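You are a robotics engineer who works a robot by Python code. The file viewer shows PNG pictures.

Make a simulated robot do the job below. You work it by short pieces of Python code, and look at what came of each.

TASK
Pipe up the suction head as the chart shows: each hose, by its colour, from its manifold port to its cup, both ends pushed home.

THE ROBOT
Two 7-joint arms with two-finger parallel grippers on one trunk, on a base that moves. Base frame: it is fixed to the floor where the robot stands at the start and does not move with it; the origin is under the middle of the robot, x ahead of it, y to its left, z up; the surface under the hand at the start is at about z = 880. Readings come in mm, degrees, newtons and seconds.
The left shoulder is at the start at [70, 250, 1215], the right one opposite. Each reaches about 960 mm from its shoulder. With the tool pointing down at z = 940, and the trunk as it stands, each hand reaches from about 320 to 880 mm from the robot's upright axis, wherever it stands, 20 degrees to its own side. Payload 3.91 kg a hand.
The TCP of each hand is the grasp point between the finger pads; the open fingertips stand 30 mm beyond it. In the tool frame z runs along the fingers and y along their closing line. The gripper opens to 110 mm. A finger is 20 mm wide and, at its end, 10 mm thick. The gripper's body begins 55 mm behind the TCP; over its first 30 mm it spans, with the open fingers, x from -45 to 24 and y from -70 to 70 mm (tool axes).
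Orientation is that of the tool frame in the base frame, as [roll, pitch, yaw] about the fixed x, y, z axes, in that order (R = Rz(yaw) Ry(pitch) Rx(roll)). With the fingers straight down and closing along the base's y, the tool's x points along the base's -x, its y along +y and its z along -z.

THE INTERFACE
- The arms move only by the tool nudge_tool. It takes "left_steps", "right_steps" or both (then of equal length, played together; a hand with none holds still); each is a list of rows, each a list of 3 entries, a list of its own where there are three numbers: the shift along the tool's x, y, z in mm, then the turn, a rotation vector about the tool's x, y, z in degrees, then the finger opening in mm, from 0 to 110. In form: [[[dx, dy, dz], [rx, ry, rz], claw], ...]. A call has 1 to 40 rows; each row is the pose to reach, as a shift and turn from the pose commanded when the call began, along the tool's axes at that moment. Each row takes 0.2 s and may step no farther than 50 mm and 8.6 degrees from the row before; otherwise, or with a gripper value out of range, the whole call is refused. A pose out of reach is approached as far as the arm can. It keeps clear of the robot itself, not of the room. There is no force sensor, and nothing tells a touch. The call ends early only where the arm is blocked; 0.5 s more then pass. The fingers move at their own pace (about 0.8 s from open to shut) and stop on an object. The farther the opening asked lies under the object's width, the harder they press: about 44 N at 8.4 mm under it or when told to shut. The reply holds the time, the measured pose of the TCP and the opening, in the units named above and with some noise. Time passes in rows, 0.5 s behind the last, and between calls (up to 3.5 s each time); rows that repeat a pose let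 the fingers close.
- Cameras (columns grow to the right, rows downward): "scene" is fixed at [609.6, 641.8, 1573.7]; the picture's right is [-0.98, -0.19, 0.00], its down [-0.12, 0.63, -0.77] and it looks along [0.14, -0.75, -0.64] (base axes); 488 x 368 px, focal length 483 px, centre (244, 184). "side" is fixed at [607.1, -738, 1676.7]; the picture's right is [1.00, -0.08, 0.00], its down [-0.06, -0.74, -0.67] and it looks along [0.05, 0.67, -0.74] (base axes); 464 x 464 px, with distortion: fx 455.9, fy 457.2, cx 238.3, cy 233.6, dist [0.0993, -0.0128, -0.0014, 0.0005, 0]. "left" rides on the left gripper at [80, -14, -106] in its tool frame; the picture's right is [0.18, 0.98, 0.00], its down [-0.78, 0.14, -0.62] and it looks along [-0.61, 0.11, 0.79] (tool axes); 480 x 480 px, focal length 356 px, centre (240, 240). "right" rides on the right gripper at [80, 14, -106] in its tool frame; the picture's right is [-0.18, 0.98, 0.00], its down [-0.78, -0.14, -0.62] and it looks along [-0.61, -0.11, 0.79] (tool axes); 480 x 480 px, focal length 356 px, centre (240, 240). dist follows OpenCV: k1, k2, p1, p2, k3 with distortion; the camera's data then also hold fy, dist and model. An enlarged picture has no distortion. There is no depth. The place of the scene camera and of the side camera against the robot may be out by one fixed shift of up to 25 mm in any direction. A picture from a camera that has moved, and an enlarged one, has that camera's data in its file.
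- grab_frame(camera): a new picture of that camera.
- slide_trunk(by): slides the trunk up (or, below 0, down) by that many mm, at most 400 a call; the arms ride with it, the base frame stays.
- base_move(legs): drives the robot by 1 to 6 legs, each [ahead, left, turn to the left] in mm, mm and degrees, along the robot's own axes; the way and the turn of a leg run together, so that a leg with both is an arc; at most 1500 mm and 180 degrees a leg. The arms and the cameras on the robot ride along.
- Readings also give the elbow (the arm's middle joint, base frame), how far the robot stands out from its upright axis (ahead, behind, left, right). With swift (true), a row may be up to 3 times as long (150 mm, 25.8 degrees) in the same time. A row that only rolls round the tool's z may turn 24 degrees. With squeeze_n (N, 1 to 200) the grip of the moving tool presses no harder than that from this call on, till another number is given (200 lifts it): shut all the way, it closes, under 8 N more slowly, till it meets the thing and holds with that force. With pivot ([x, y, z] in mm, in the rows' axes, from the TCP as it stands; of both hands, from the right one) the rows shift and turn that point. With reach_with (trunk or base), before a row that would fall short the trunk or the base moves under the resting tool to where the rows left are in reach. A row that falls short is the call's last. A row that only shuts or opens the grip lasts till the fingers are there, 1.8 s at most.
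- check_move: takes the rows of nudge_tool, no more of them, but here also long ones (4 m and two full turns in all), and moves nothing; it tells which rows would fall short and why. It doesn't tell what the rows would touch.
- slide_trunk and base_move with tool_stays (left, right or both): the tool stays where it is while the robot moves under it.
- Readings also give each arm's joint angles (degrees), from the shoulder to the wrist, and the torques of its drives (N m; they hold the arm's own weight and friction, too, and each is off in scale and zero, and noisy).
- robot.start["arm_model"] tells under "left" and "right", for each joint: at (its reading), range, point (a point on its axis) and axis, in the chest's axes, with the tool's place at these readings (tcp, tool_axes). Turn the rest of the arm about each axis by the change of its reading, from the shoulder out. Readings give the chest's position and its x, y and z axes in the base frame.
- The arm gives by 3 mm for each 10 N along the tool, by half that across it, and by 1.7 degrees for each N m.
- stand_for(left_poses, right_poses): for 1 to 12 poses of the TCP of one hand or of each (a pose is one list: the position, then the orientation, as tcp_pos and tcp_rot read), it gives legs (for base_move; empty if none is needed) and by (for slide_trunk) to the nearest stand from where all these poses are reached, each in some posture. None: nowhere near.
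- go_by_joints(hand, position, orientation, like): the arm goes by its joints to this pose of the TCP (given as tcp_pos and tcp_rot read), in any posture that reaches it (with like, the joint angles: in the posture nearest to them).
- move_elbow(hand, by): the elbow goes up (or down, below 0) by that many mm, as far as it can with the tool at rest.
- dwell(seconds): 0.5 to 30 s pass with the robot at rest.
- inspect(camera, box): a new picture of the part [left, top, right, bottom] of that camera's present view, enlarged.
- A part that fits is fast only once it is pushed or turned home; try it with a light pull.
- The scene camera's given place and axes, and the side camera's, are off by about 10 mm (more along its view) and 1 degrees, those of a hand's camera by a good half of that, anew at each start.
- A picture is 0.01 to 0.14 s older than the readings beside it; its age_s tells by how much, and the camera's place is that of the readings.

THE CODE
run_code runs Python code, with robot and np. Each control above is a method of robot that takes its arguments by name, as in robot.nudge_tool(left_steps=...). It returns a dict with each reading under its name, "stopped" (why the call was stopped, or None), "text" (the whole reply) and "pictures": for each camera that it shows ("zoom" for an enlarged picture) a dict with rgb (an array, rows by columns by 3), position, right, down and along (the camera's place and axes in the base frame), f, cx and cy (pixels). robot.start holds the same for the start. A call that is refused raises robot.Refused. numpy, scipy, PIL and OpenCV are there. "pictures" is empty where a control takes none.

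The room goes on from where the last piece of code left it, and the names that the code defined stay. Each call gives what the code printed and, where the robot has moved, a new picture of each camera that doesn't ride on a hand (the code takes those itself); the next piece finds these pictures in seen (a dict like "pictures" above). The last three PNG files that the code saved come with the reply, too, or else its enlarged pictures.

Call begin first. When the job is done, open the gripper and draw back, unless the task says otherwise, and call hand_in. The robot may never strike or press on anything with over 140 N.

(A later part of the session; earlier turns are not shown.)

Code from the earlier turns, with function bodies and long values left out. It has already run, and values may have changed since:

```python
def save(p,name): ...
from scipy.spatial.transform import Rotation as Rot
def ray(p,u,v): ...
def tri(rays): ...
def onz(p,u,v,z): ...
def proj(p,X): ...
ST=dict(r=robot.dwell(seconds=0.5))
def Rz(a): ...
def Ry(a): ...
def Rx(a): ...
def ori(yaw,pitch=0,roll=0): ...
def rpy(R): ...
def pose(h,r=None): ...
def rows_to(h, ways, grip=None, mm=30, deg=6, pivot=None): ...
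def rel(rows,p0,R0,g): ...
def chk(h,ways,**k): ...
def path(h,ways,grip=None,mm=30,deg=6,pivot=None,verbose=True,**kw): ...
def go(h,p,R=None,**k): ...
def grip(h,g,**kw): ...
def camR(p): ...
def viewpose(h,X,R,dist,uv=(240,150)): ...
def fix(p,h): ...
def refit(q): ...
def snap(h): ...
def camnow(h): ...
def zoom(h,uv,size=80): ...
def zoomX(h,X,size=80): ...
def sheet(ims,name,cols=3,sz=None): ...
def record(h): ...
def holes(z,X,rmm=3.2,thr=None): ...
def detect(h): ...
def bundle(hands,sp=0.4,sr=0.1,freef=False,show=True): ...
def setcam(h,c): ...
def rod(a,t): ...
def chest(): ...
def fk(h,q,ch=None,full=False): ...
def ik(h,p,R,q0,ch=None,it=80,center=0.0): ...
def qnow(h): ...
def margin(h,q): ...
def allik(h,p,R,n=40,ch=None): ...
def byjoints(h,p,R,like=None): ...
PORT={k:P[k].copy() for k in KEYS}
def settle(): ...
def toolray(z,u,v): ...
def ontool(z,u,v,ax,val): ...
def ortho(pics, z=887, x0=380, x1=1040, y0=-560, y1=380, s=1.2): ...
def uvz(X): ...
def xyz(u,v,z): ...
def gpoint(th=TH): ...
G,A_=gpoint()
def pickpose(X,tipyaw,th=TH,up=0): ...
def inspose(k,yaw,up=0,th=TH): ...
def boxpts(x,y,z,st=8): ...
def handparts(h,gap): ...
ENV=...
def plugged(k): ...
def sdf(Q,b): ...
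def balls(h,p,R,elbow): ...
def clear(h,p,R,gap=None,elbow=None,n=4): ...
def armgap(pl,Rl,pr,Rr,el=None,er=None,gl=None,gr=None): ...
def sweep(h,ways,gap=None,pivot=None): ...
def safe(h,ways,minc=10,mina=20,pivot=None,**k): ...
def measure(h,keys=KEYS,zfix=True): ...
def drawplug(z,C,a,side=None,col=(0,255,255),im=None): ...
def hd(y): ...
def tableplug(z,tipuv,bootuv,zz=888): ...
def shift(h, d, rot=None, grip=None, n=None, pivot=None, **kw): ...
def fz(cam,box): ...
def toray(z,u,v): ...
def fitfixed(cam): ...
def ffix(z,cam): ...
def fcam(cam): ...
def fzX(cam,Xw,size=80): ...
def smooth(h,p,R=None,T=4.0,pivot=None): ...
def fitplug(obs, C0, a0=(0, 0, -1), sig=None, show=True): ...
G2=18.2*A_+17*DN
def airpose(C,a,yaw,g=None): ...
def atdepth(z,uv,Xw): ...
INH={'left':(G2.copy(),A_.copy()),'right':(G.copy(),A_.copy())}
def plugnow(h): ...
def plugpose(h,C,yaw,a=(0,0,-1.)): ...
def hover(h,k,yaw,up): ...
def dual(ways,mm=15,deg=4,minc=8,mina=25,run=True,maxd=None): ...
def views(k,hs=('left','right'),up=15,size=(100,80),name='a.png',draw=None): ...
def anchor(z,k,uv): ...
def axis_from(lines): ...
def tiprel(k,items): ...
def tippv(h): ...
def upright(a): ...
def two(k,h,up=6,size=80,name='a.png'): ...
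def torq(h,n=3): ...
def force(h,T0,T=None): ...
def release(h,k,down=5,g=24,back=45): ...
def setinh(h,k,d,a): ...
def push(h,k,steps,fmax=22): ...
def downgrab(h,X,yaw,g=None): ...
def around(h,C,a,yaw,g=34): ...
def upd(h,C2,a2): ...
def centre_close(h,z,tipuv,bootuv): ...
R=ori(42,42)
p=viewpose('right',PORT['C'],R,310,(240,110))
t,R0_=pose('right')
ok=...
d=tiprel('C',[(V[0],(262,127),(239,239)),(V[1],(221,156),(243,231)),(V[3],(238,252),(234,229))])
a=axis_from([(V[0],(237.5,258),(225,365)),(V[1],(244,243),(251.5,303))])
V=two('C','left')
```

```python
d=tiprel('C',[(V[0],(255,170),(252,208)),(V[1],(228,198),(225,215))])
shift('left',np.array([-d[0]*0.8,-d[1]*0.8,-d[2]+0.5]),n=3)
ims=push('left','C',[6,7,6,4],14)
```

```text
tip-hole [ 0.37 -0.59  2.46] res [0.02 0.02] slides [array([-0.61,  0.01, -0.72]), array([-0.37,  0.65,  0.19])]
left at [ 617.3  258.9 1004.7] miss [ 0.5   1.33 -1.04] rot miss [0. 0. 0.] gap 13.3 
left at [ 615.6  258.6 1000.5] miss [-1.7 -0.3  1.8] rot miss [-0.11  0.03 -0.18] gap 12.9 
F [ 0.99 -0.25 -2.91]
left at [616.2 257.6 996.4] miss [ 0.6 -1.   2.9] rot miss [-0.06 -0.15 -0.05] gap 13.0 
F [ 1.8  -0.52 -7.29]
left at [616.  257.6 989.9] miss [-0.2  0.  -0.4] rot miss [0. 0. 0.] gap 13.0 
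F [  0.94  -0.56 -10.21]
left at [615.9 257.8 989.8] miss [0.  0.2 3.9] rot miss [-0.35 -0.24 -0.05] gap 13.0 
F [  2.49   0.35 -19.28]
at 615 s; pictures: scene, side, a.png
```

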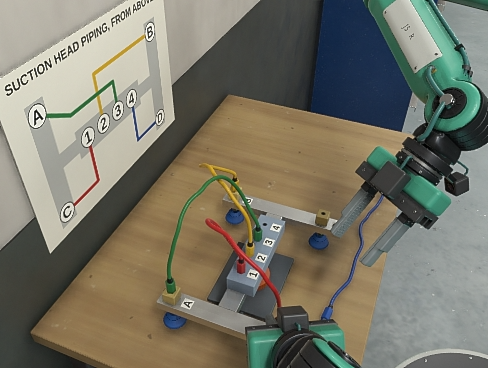

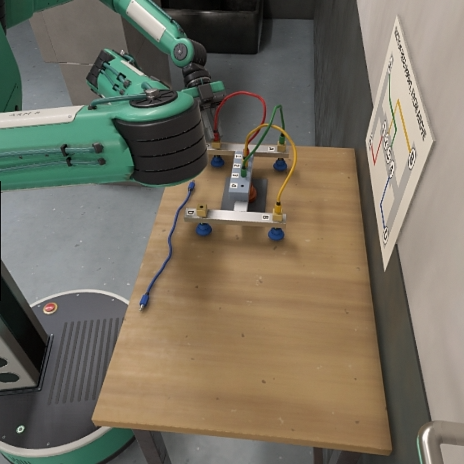

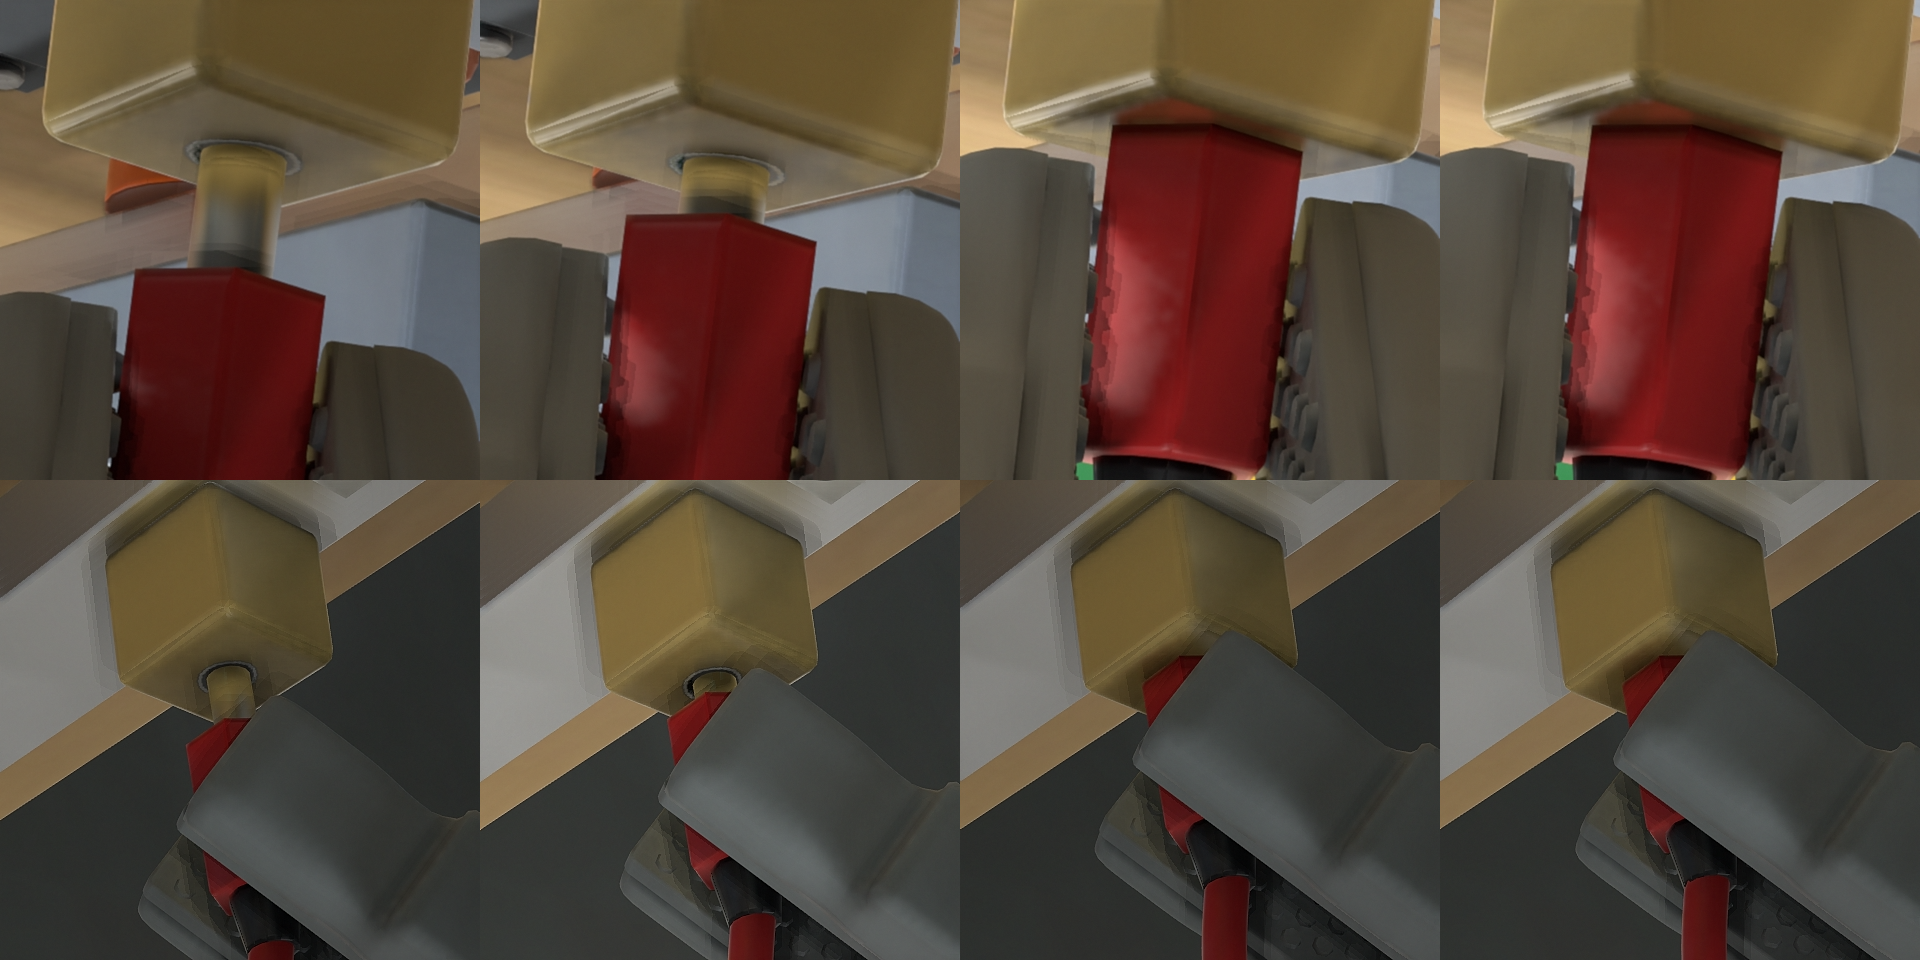

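```python
ims=push('left','C',[-9.5,-2.5],20)
```

```text
left at [616.1 257.3 990. ] miss [ 0.2 -0.5 -9.3] rot miss [0.63 0.33 0.25] gap 13.0 
F [-2.52 -0.11  4.24]
left at [616.1 257.2 990.1] miss [ 0.1 -0.1 -2.4] rot miss [ 0.15  0.18 -0.05] gap 12.9 
F [-1.67 -0.18 11.24]
at 620 s; pictures: scene, side, a.png
```

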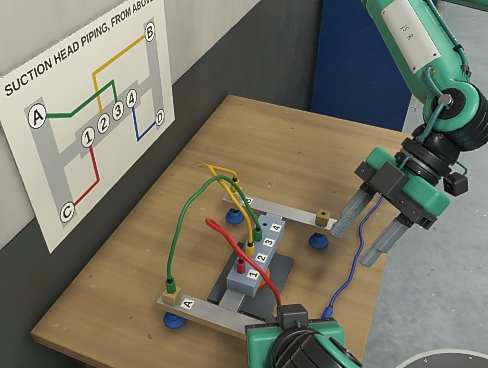

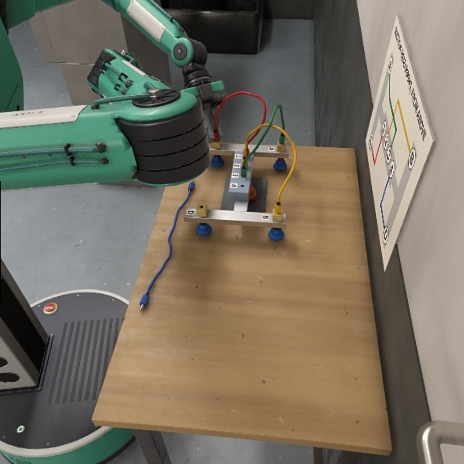

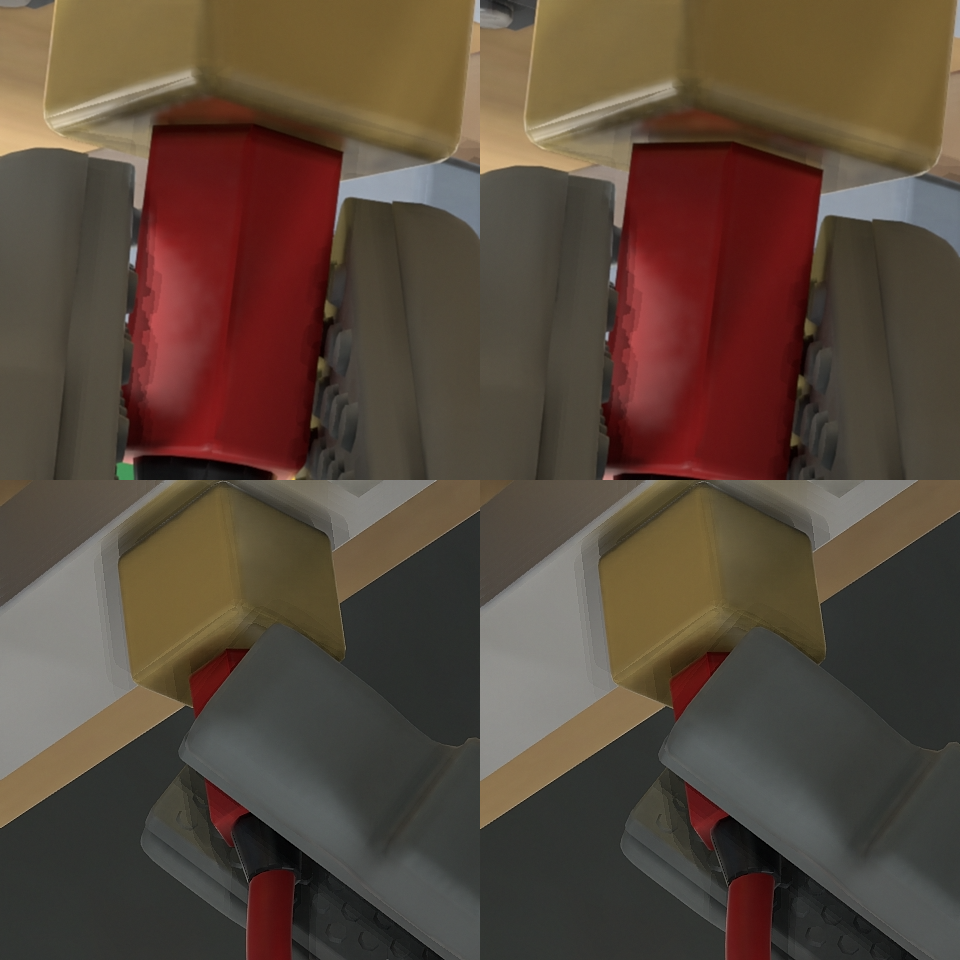

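```python
shift('left',[0,0,-10],n=4); release('left','C',down=-5.5,g=26,back=55)
ENV['rhose']=((-95,50),(40,140),(995,1150))
t,R=pose('left'); LPARK=((530,380,1120),ori(-45,42)); safe('left',[(t+[-25,50,25],R),LPARK],minc=0)
t,R=pose('right'); safe('right',[(t+[-10,-150,0],R),((500,-170,1080),ori(60,10))],grip=36)
X=np.array([446,-190,888.]); ty=-103
w=[((470,-180,1030),ori(72,-20)),pickpose(X,ty,up=40),pickpose(X,ty)]
print(chk('right',w),sweep('right',w))
```

```text
left at [615.3 258.9 990.5] miss [-0.7  1.   9.1] rot miss [-0.56 -0.57  0.06] gap 13.0 
left at [615.7 258.7 990.6] miss [ 0.4 -0.2 -5.4] rot miss [ 0.17  0.46 -0.06] gap 12.9 
left gap 26.1 None
left at [ 603.3  298.9 1025.2] miss [0.5  0.62 0.58] rot miss [ 0.02 -0.06  0.08] gap 26.1 
clear (28.4, 'tip', 'rhose', 0) arms 105.7
left at [ 528.4  377.4 1120.6] err 3.1 mm 0.1 deg gap 26.1 q [79.8, 94.4, -82.5, 134.6, 92.7, -45.5, -6.4] elbow [138.6, 686.9, 1275.4]
clear (37.5, 'tip', 'rhose', 0) arms 161.4
right at [ 500.9 -169.2 1079.8] err 1.2 mm 0.1 deg gap 36.1 q [119.7, 55.3, -125.5, 135.2, 91.8, -61.6, 14.9] elbow [367.3, -530.0, 1385.8]
every row is in reach ((1.5, 'tip', 'table', 11), 330.3)
at 631 s; pictures: scene, side
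```

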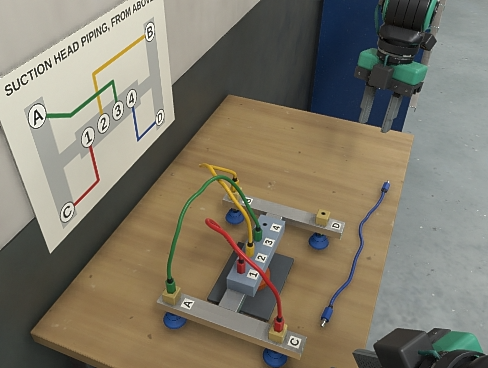

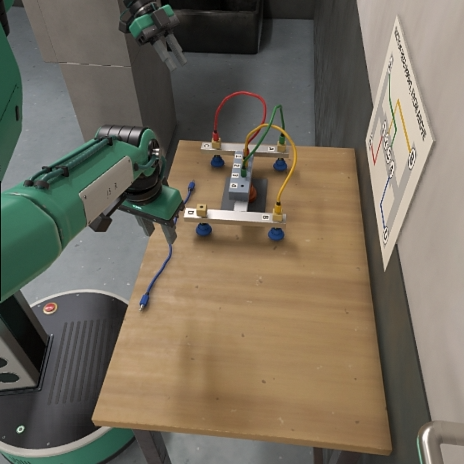

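```python
safe('right',w[:1]+[pickpose(X,ty,up=30)],grip=36); settle()
z=zoomX('right',X,120); sheet([drawplug(z,X,hd(ty)),snap('right')],'a.png')
```

```text
clear (31.5, 'tip', 'table', 9) arms 330.6
right at [ 450.3 -172.2  941.1] err 0.4 mm 0.3 deg gap 36.1 q [95.5, 23.1, -129.9, 122.5, 88.3, -92.8, 21.2] elbow [523.6, -354.0, 1302.9]
at 634 s; pictures: scene, side, a.png
```

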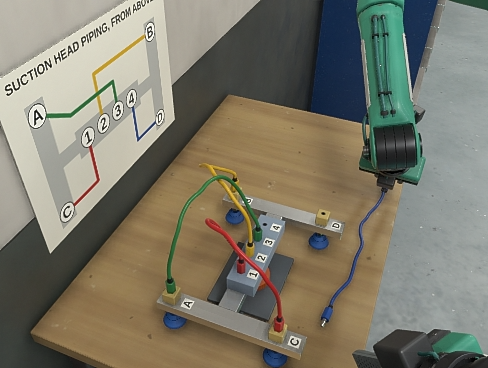

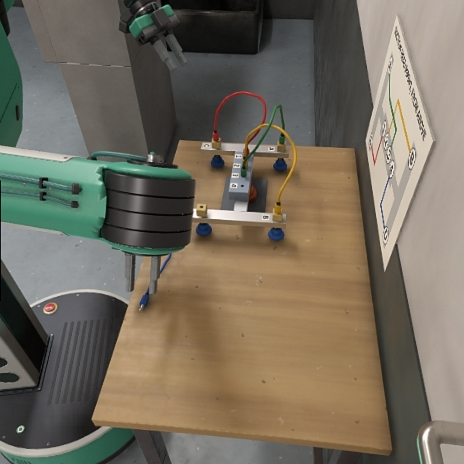

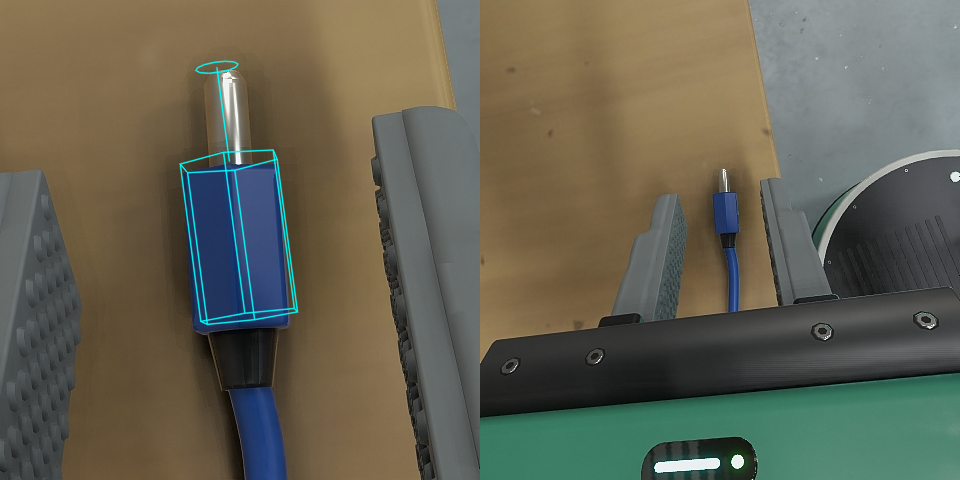

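```python
X,ty=tableplug(z,(224,72),(248,388))
p,R=pickpose(X,ty); t,Rn=pose('right'); print(clear('right',p,R))
shift('right',p-t,np.degrees(Rot.from_matrix(R@Rn.T).as_rotvec()),n=7,grip=26); settle()
t,R=pose('right'); z=zoomX('right',X,120); sheet([drawplug(z,t+R@G,R@A_,R[:,1]),fzX('side',X)],'a.png')
```

```text
plug [ 446.78 -188.75  888.  ] yaw -106.2 len 44.6
[(1.5, 'tip', 'table'), (14.6, 'finger', 'table'), (54.1, 'body', 'table'), (60.3, 'arm', 'blkD')]
right at [ 452.4 -173.5  909.9] miss [ 0.48 -2.47 -1.51] rot miss [-0.17  0.13 -0.09] gap 26.1
at 636 s; pictures: scene, side, a.png
```

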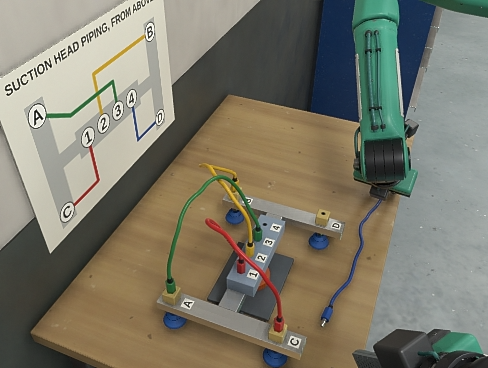

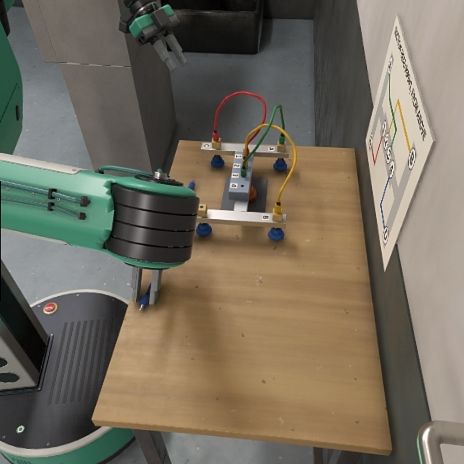

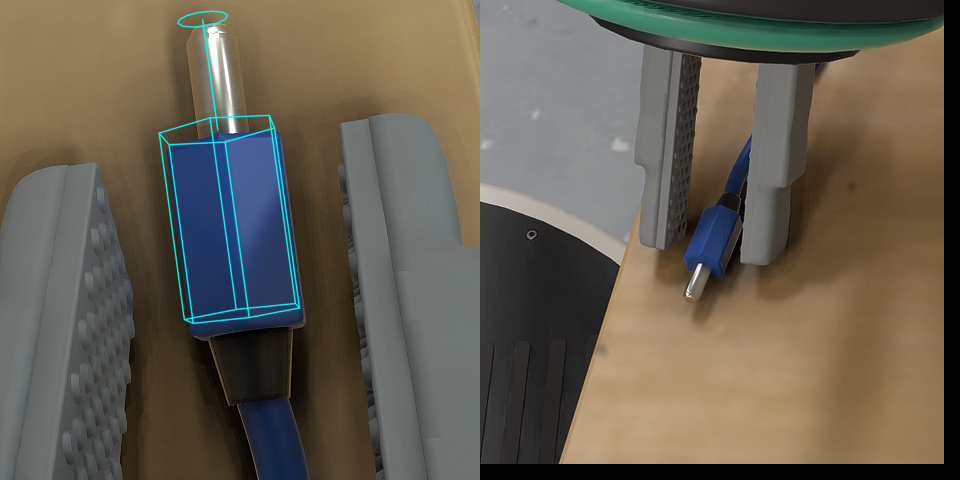

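```python
Cg=t+R@G; a=R@A_
d=(atdepth(z,(209,29),Cg+24.6*a)-(Cg+24.6*a)+atdepth(z,(260,400),Cg-19.3*a)-(Cg-19.3*a))/2; d[2]=0.3; print(d)
shift('right',d,n=2); settle(); grip('right',0); settle(); INH['right']=(G.copy(),A_.copy())
t,R=pose('right'); z=zoomX('right',X,120); sheet([drawplug(z,t+R@G,R@A_,R[:,1]),fzX('side',X)],'a.png')
```

```text
[-0.1   1.79  0.3 ]
right at [ 451.2 -172.   909.7] miss [-1.1  -0.19 -0.5 ] rot miss [-0.   0.   0.3] gap 26.1 
right gap 12.9 None
at 639 s; pictures: scene, side, a.png
```

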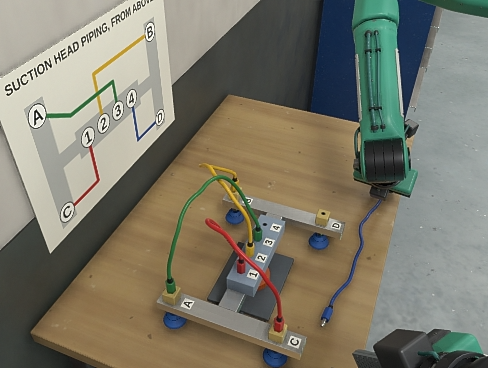

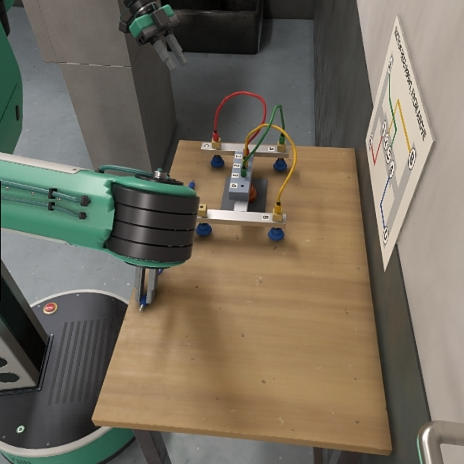

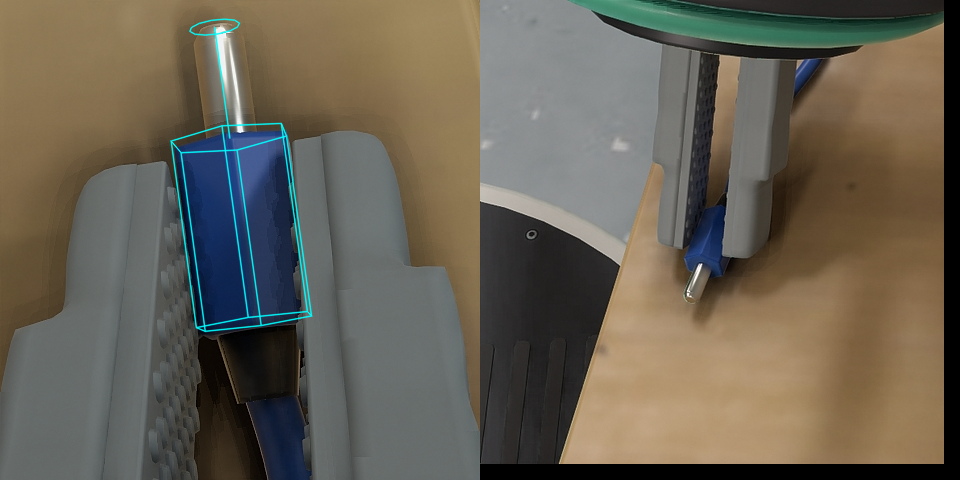

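```python
t,R=pose('right')
ok=safe('right',[(t+[0,0,20],R),((455,-290,950),ori(78,-34)),((480,-395,965),ori(84,-30))],minc=-1,mm=10,deg=3)
a1=fzX('scene',(500,-40,888),160); sheet([a1],'a.png')
if ok: ok=safe('right',[((530,-400,1080),ori(80,-20)),((555,-360,1180),ori(75,-10))],mm=12,deg=4)
if ok: smooth('right',(565,-320,1280),ori(70,0),T=5)
```

```text
clear (19.4, 'tip', 'table', 0) arms 334.5
right at [ 481.2 -396.2  964.6] err 1.7 mm 0.3 deg gap 12.9 q [96.0, 70.6, -123.7, 127.2, 61.5, -94.4, -22.6] elbow [297.7, -580.9, 1282.6]
clear (69.4, 'tip', 'table', 0) arms 581.5
right at [ 556.1 -359.5 1180.4] err 1.3 mm 0.4 deg gap 12.9 q [116.3, 70.1, -105.9, 116.7, 97.2, -102.8, -29.7] elbow [290.1, -577.9, 1338.0]
right [ 563.3 -320.3 1280.9] None [121.3, 66.4, -97.3, 112.0, 109.4, -104.8, -22.6]
at 654 s; pictures: scene, side, a.png
```

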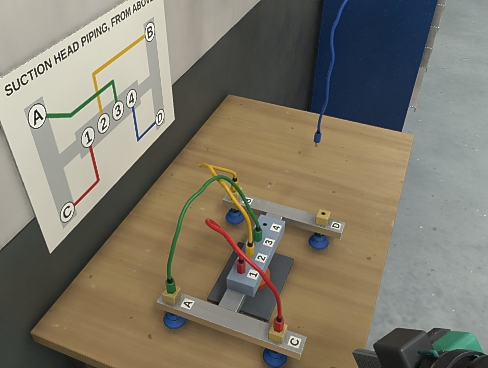

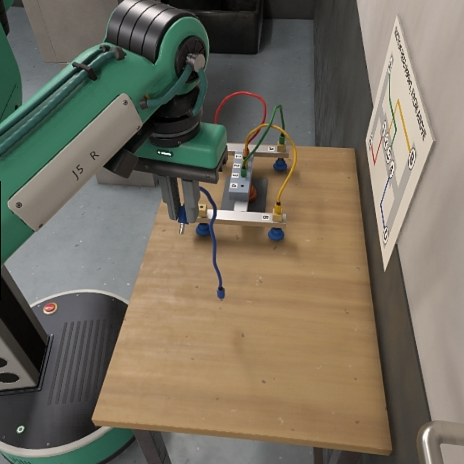

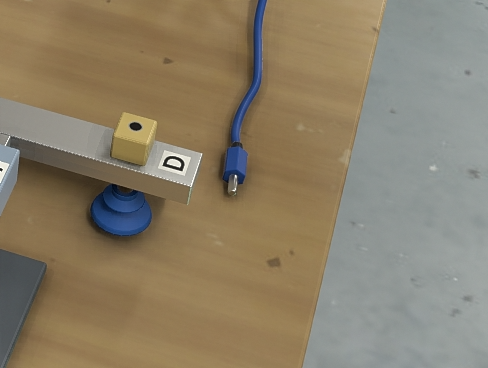

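```python
smooth('right',(560,-195,1335),ori(55,30),T=7)
Xh=np.array([620,-115,1028.]); RL=ori(-35,50); pg=Xh-RL@G2
safe('left',[((515,200,1130),ori(-45,42)),((520,60,1100),ori(-40,46)),(pg-RL[:,2]*35-hd(-35)*35,RL)],grip=50)
ST['r']=robot.dwell(seconds=22)
V3=[zoomX('left',Xh,130),fzX('scene',Xh),fzX('side',Xh)]
sheet(V3,'a.png',3)
```

```text
right [ 559.5 -196.3 1335.3] None [122.9, 65.0, -90.7, 119.8, 115.4, -77.9, 4.0]
NOT RUN left hand would fall short: row 3, 4 (row 3: joint 4 at its end (1 is at the shoulder); short by 31.0 mm and 0.0 degrees; another posture of the arm reaches the last pose; with reach_with the robot looks for a place from which the rows are in reach) (35.6, 'tip', 'rhose', 11) arms 183.5
at 685 s; pictures: scene, side, a.png
```

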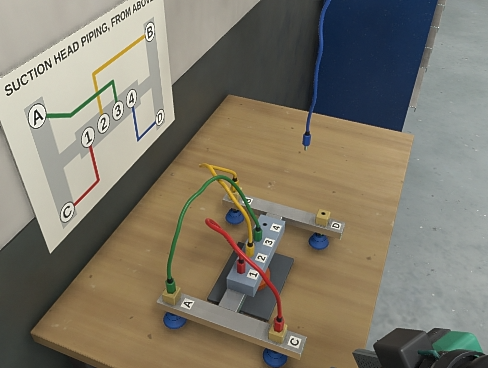

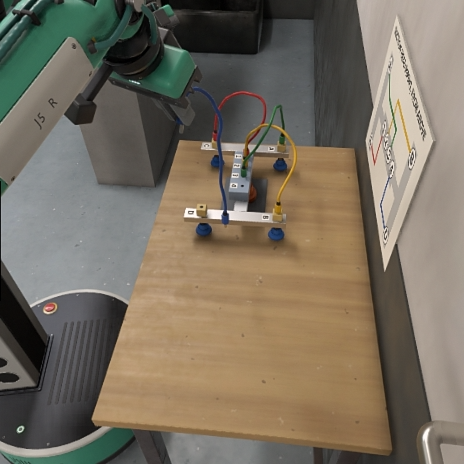

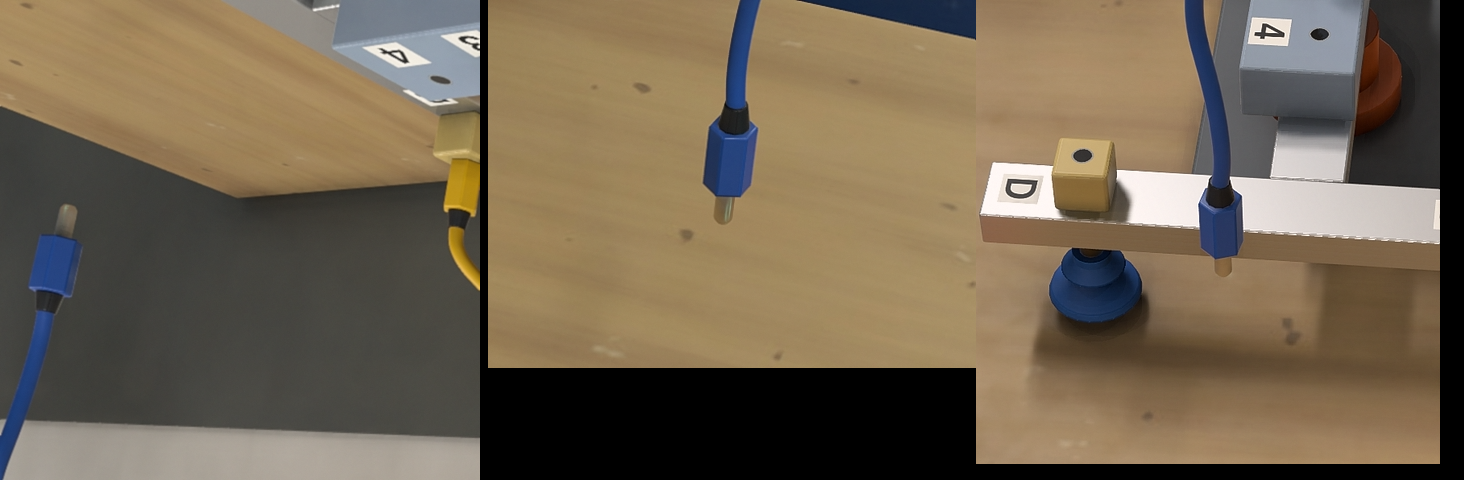

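```python
Xh=np.array([626,-119,1035.]); pg=Xh-RL@G2
ok=safe('left',[((525,330,1120),ori(-55,25)),((525,180,1120),ori(-55,22)),((535,50,1100),ori(-48,35)),(pg-RL[:,2]*35-hd(-35)*35,RL)],grip=50)
if ok:
    ST['r']=robot.dwell(seconds=3)
    V3=[zoomX('left',Xh,130),fzX('scene',Xh),fzX('side',Xh)]
    sheet(V3,'a.png',3)
```

```text
clear (24.7, 'body', 'rhose', 14) arms 174.3
left at [ 562.1  -73.4 1075.2] err 0.9 mm 0.1 deg gap 50.4 q [74.2, 14.5, -89.5, 122.2, 27.1, -79.8, 74.3] elbow [525.7, 369.8, 1172.1]
at 693 s; pictures: scene, side, a.png
```

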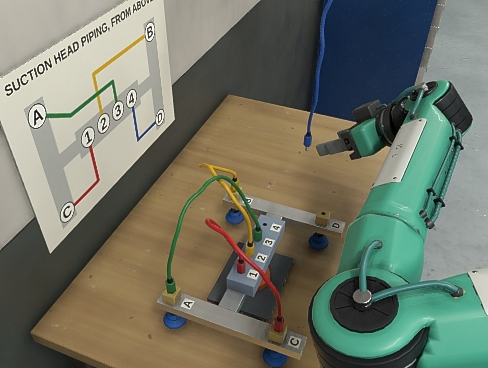

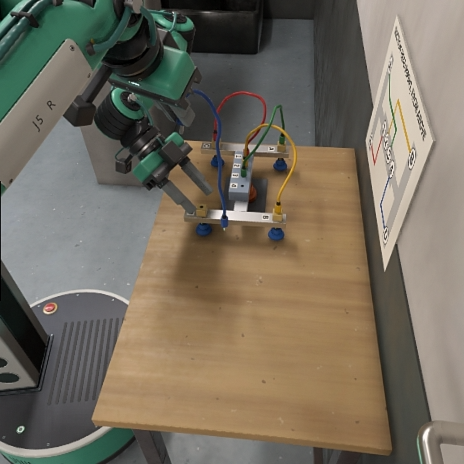

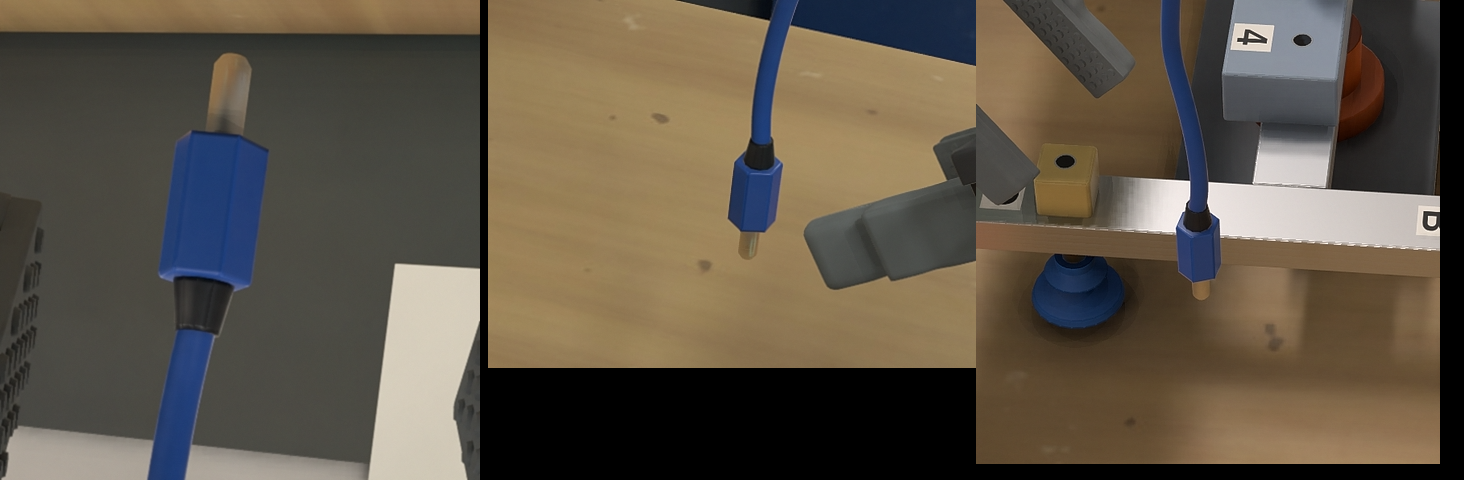

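```python
C,a,sl=fitplug([(V3[0],dict(tip=(233,57),front=(222,144),rear=(205,280),boot=(197,331))),(V3[1],dict(boot=(274,143),tip=(259,254))),(V3[2],dict(boot=(222,207),tip=(225,294)))],Xh)
V3=around('left',C,a,-16)
```

```text
C [ 620.39 -121.05 1031.81] a [-0.0, 0.0, -1.0] tilt 0.0 sd [0.88 0.59 0.3 ] [0.84 0.54] slides [-0.    0.   -0.   -0.31 -0.5   0.45  0.81 -0.08 -0.21] maxres 1.2
clear (14.9, 'arm', 'rhose', 4) arms 122.6
left at [ 604.  -116.3 1050.3] err 0.3 mm 0.3 deg gap 34.1 q [71.2, 2.8, -89.9, 107.3, 21.6, -91.2, 84.6] elbow [529.8, 287.8, 1148.5]
at 697 s; pictures: scene, side, a.png
```

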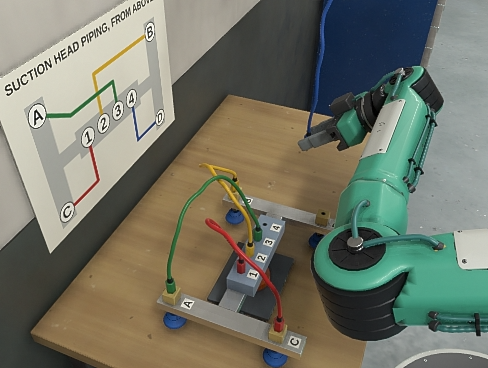

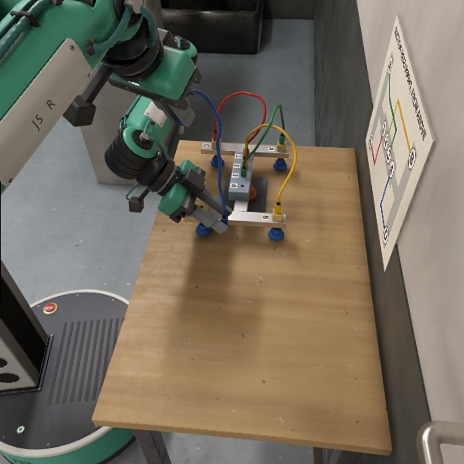

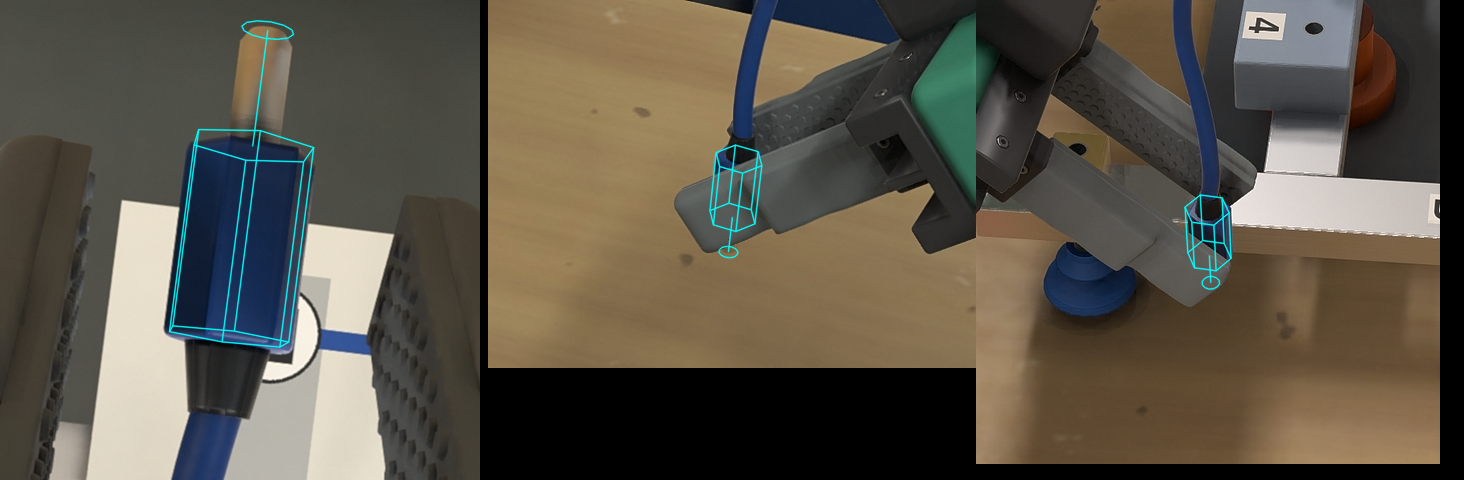

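```python
centre_close('left',V3[0],(266,29),(217,414))
ENV['g3hose']=((-6,25),(-26,-10),(998,1080))
ok=dual([(plugpose('left',(615,-20,1040),-14),plugpose('right',(610,-170,1210),60)),(plugpose('left',xyz(-40,-56,1030),-8),plugpose('right',(625,-125,1045),68))],maxd=315)
if ok:
    ok=safe('left',[hover('left','4',-6,12)],minc=5,mm=8,deg=3)
if ok:
    ST['r']=robot.dwell(seconds=1); V=views('4',hs=('left','right'),up=12,size=(110,80))
```

```text
[-0.02 -0.16  0.26]
left at [ 604.1 -116.1 1050.9] miss [0.12 0.26 0.44] rot miss [-0.46  0.03 -0.04] gap 21.8 
left gap 13.0 None
20 rows; clear (19.3, 'arm', 'rhose', 'left', 0) arms 103.1 boot distance 181..276 every row is in reach
left [ 613.4   58.2 1048. ] [69.6, 26.3, -89.4, 124.3, 19.9, -91.6, 87.2] 13.0
right [ 615.4 -145.8 1062.3] [87.2, 65.0, -102.6, 119.4, 100.4, -29.8, -25.0] 12.9
clear (5.0, 'finger', 'g3hose', 2) arms 100.4
left at [ 656.    53.2 1024.4] err 1.7 mm 0.4 deg gap 13.0 q [68.6, 24.7, -89.7, 115.9, 19.0, -86.9, 86.3] elbow [497.3, 437.9, 1150.9]
at 707 s; pictures: scene, side, b.png, a.png
```

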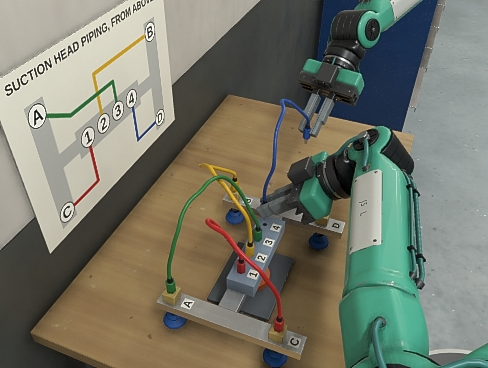

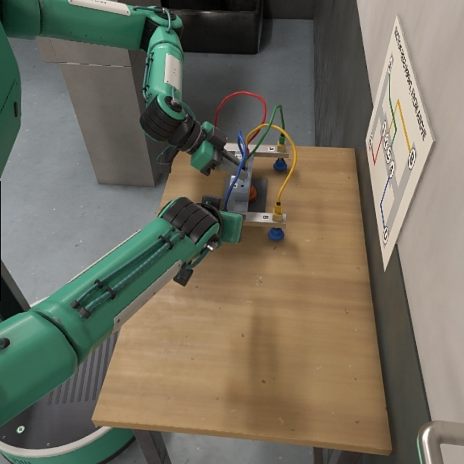

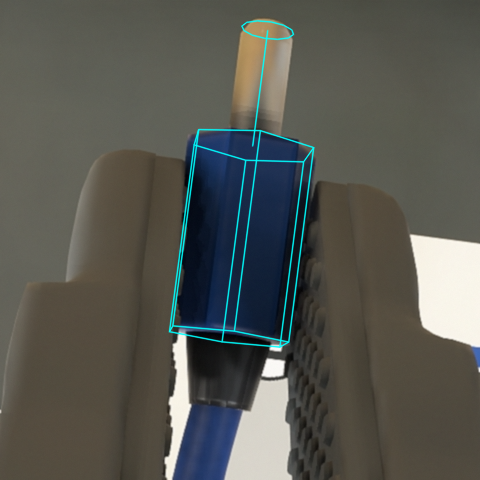

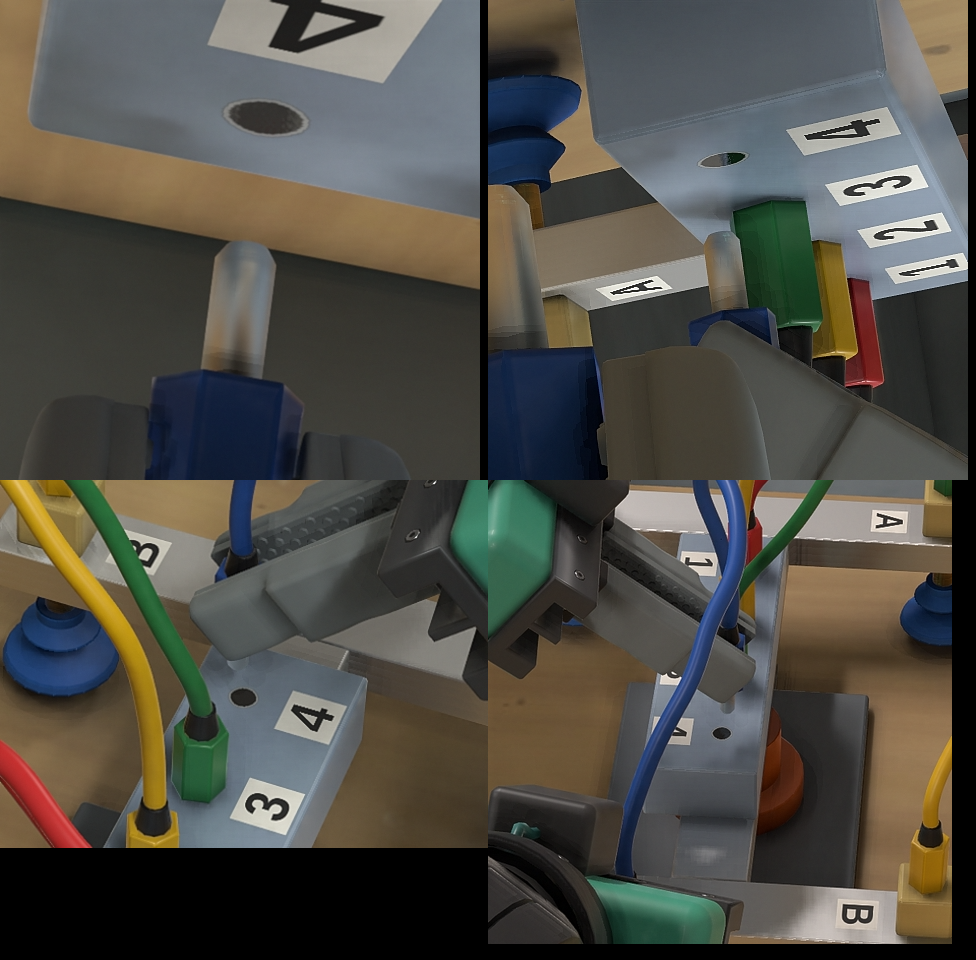

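```python
d=tiprel('4',[(V[0],(266,118),(247,245)),(V[1],(235,160),(233,234)),(V[3],(234,253),(240,229))])
a=axis_from([(V[0],(245,265),(233,372)),(V[1],(234.5,247),(241.5,308))])
shift('left',np.array([0,0,2.3])-d,rot=upright(a)*0.6,pivot=tippv('left'),n=5); T0=torq('left')
V=two('4','left')
```

```text
tip-hole [ 2.27 -0.09 11.97] res [0.27 0.21 0.39] slides [array([ 0.08, -1.07,  0.24]), array([0.78, 0.03, 1.06]), array([-0.28, -0.15, -0.2 ])]
axis [-0.033, -0.014, -0.999] tilt 2.1
left at [ 654.1   51.2 1013.1] miss [ 1.32 -1.94 -1.1 ] rot miss [-0.05 -0.21 -0.01] gap 13.0
at 710 s; pictures: scene, side, a.png
```

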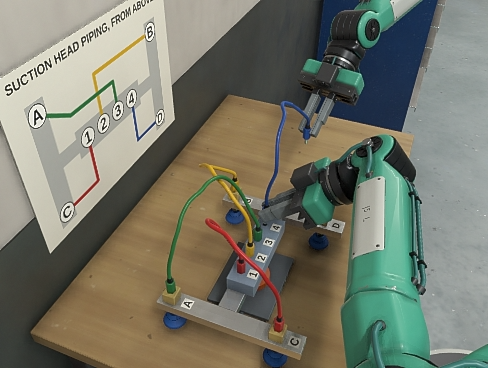

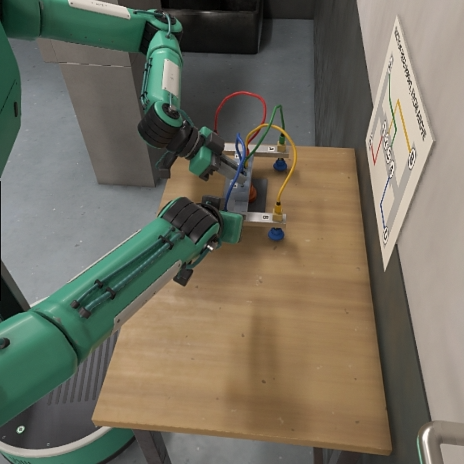

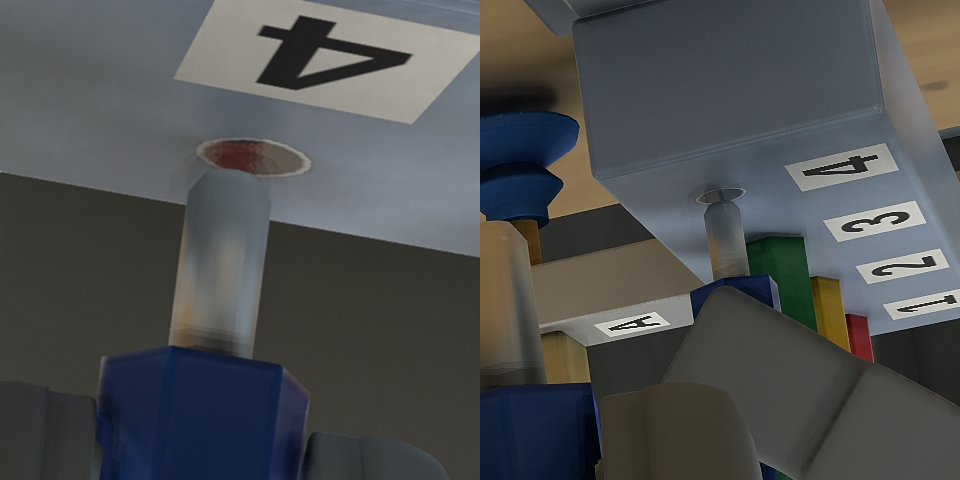

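```python
d=tiprel('4',[(V[0],(254,158),(231,175)),(V[1],(241,196),(240,205))])
shift('left',np.array([-d[0]*0.8,-d[1]*0.8,-d[2]+1.2]),n=3); T0=torq('left'); V=two('4','left')
```

```text
tip-hole [-0.2  -1.43  1.66] res [0.19 0.19] slides [array([-0.  , -0.32,  0.  ]), array([0.78, 0.03, 1.06])]
left at [ 652.7   53.5 1014.4] miss [-1.56  1.15  1.76] rot miss [0. 0. 0.] gap 13.0
at 712 s; pictures: scene, side, a.png
```

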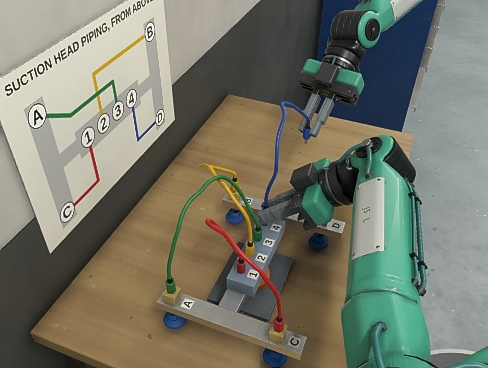

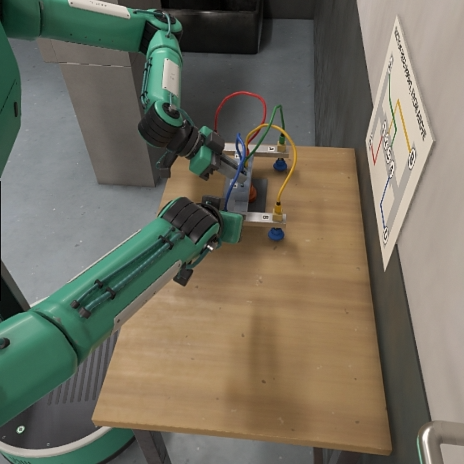

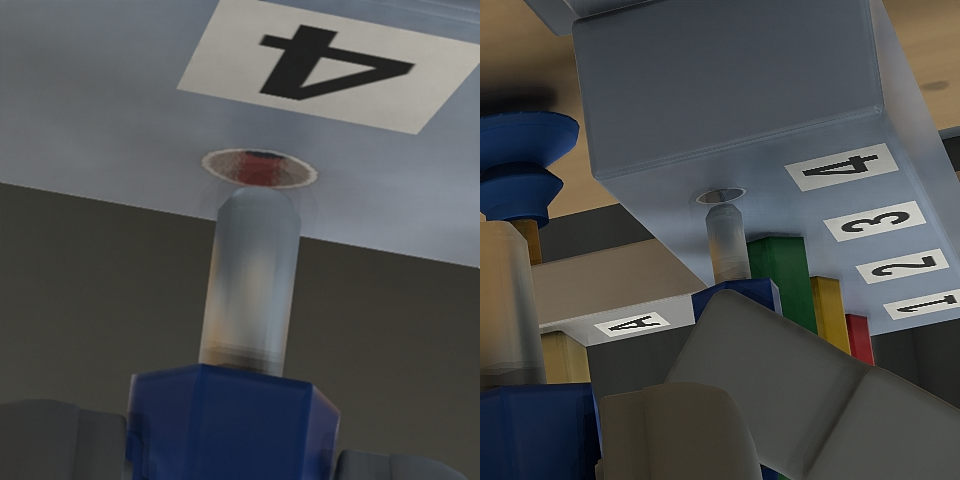

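```python
shift('left',[0,-0.2,-1.5],n=2)
ims=push('left','4',[6,7,6,4],14)
```

```text
left at [ 653.5   53.  1011.2] miss [ 0.8 -0.2 -1.8] rot miss [0. 0. 0.] gap 13.0 
left at [ 653.8   52.3 1006.9] miss [ 0.3 -0.7  1.7] rot miss [-0.16 -0.28 -0.06] gap 13.0 
F [-1.23  1.73 -3.78]
left at [ 652.9   52.9 1001.3] miss [-0.9  0.6  1.6] rot miss [ 0.09 -0.31  0.26] gap 13.0 
F [-1.66  0.63 -8.36]
left at [653.2  53.1 996.7] miss [0.3 0.2 1.4] rot miss [-0.07 -0.09 -0.28] gap 13.0 
F [ -1.64   0.   -10.61]
left at [652.9  53.2 996.6] miss [-0.3  0.1  3.9] rot miss [-0.18 -0.48  0.14] gap 13.0 
F [ -1.34  -0.47 -19.21]
at 724 s; pictures: scene, side, a.png
```

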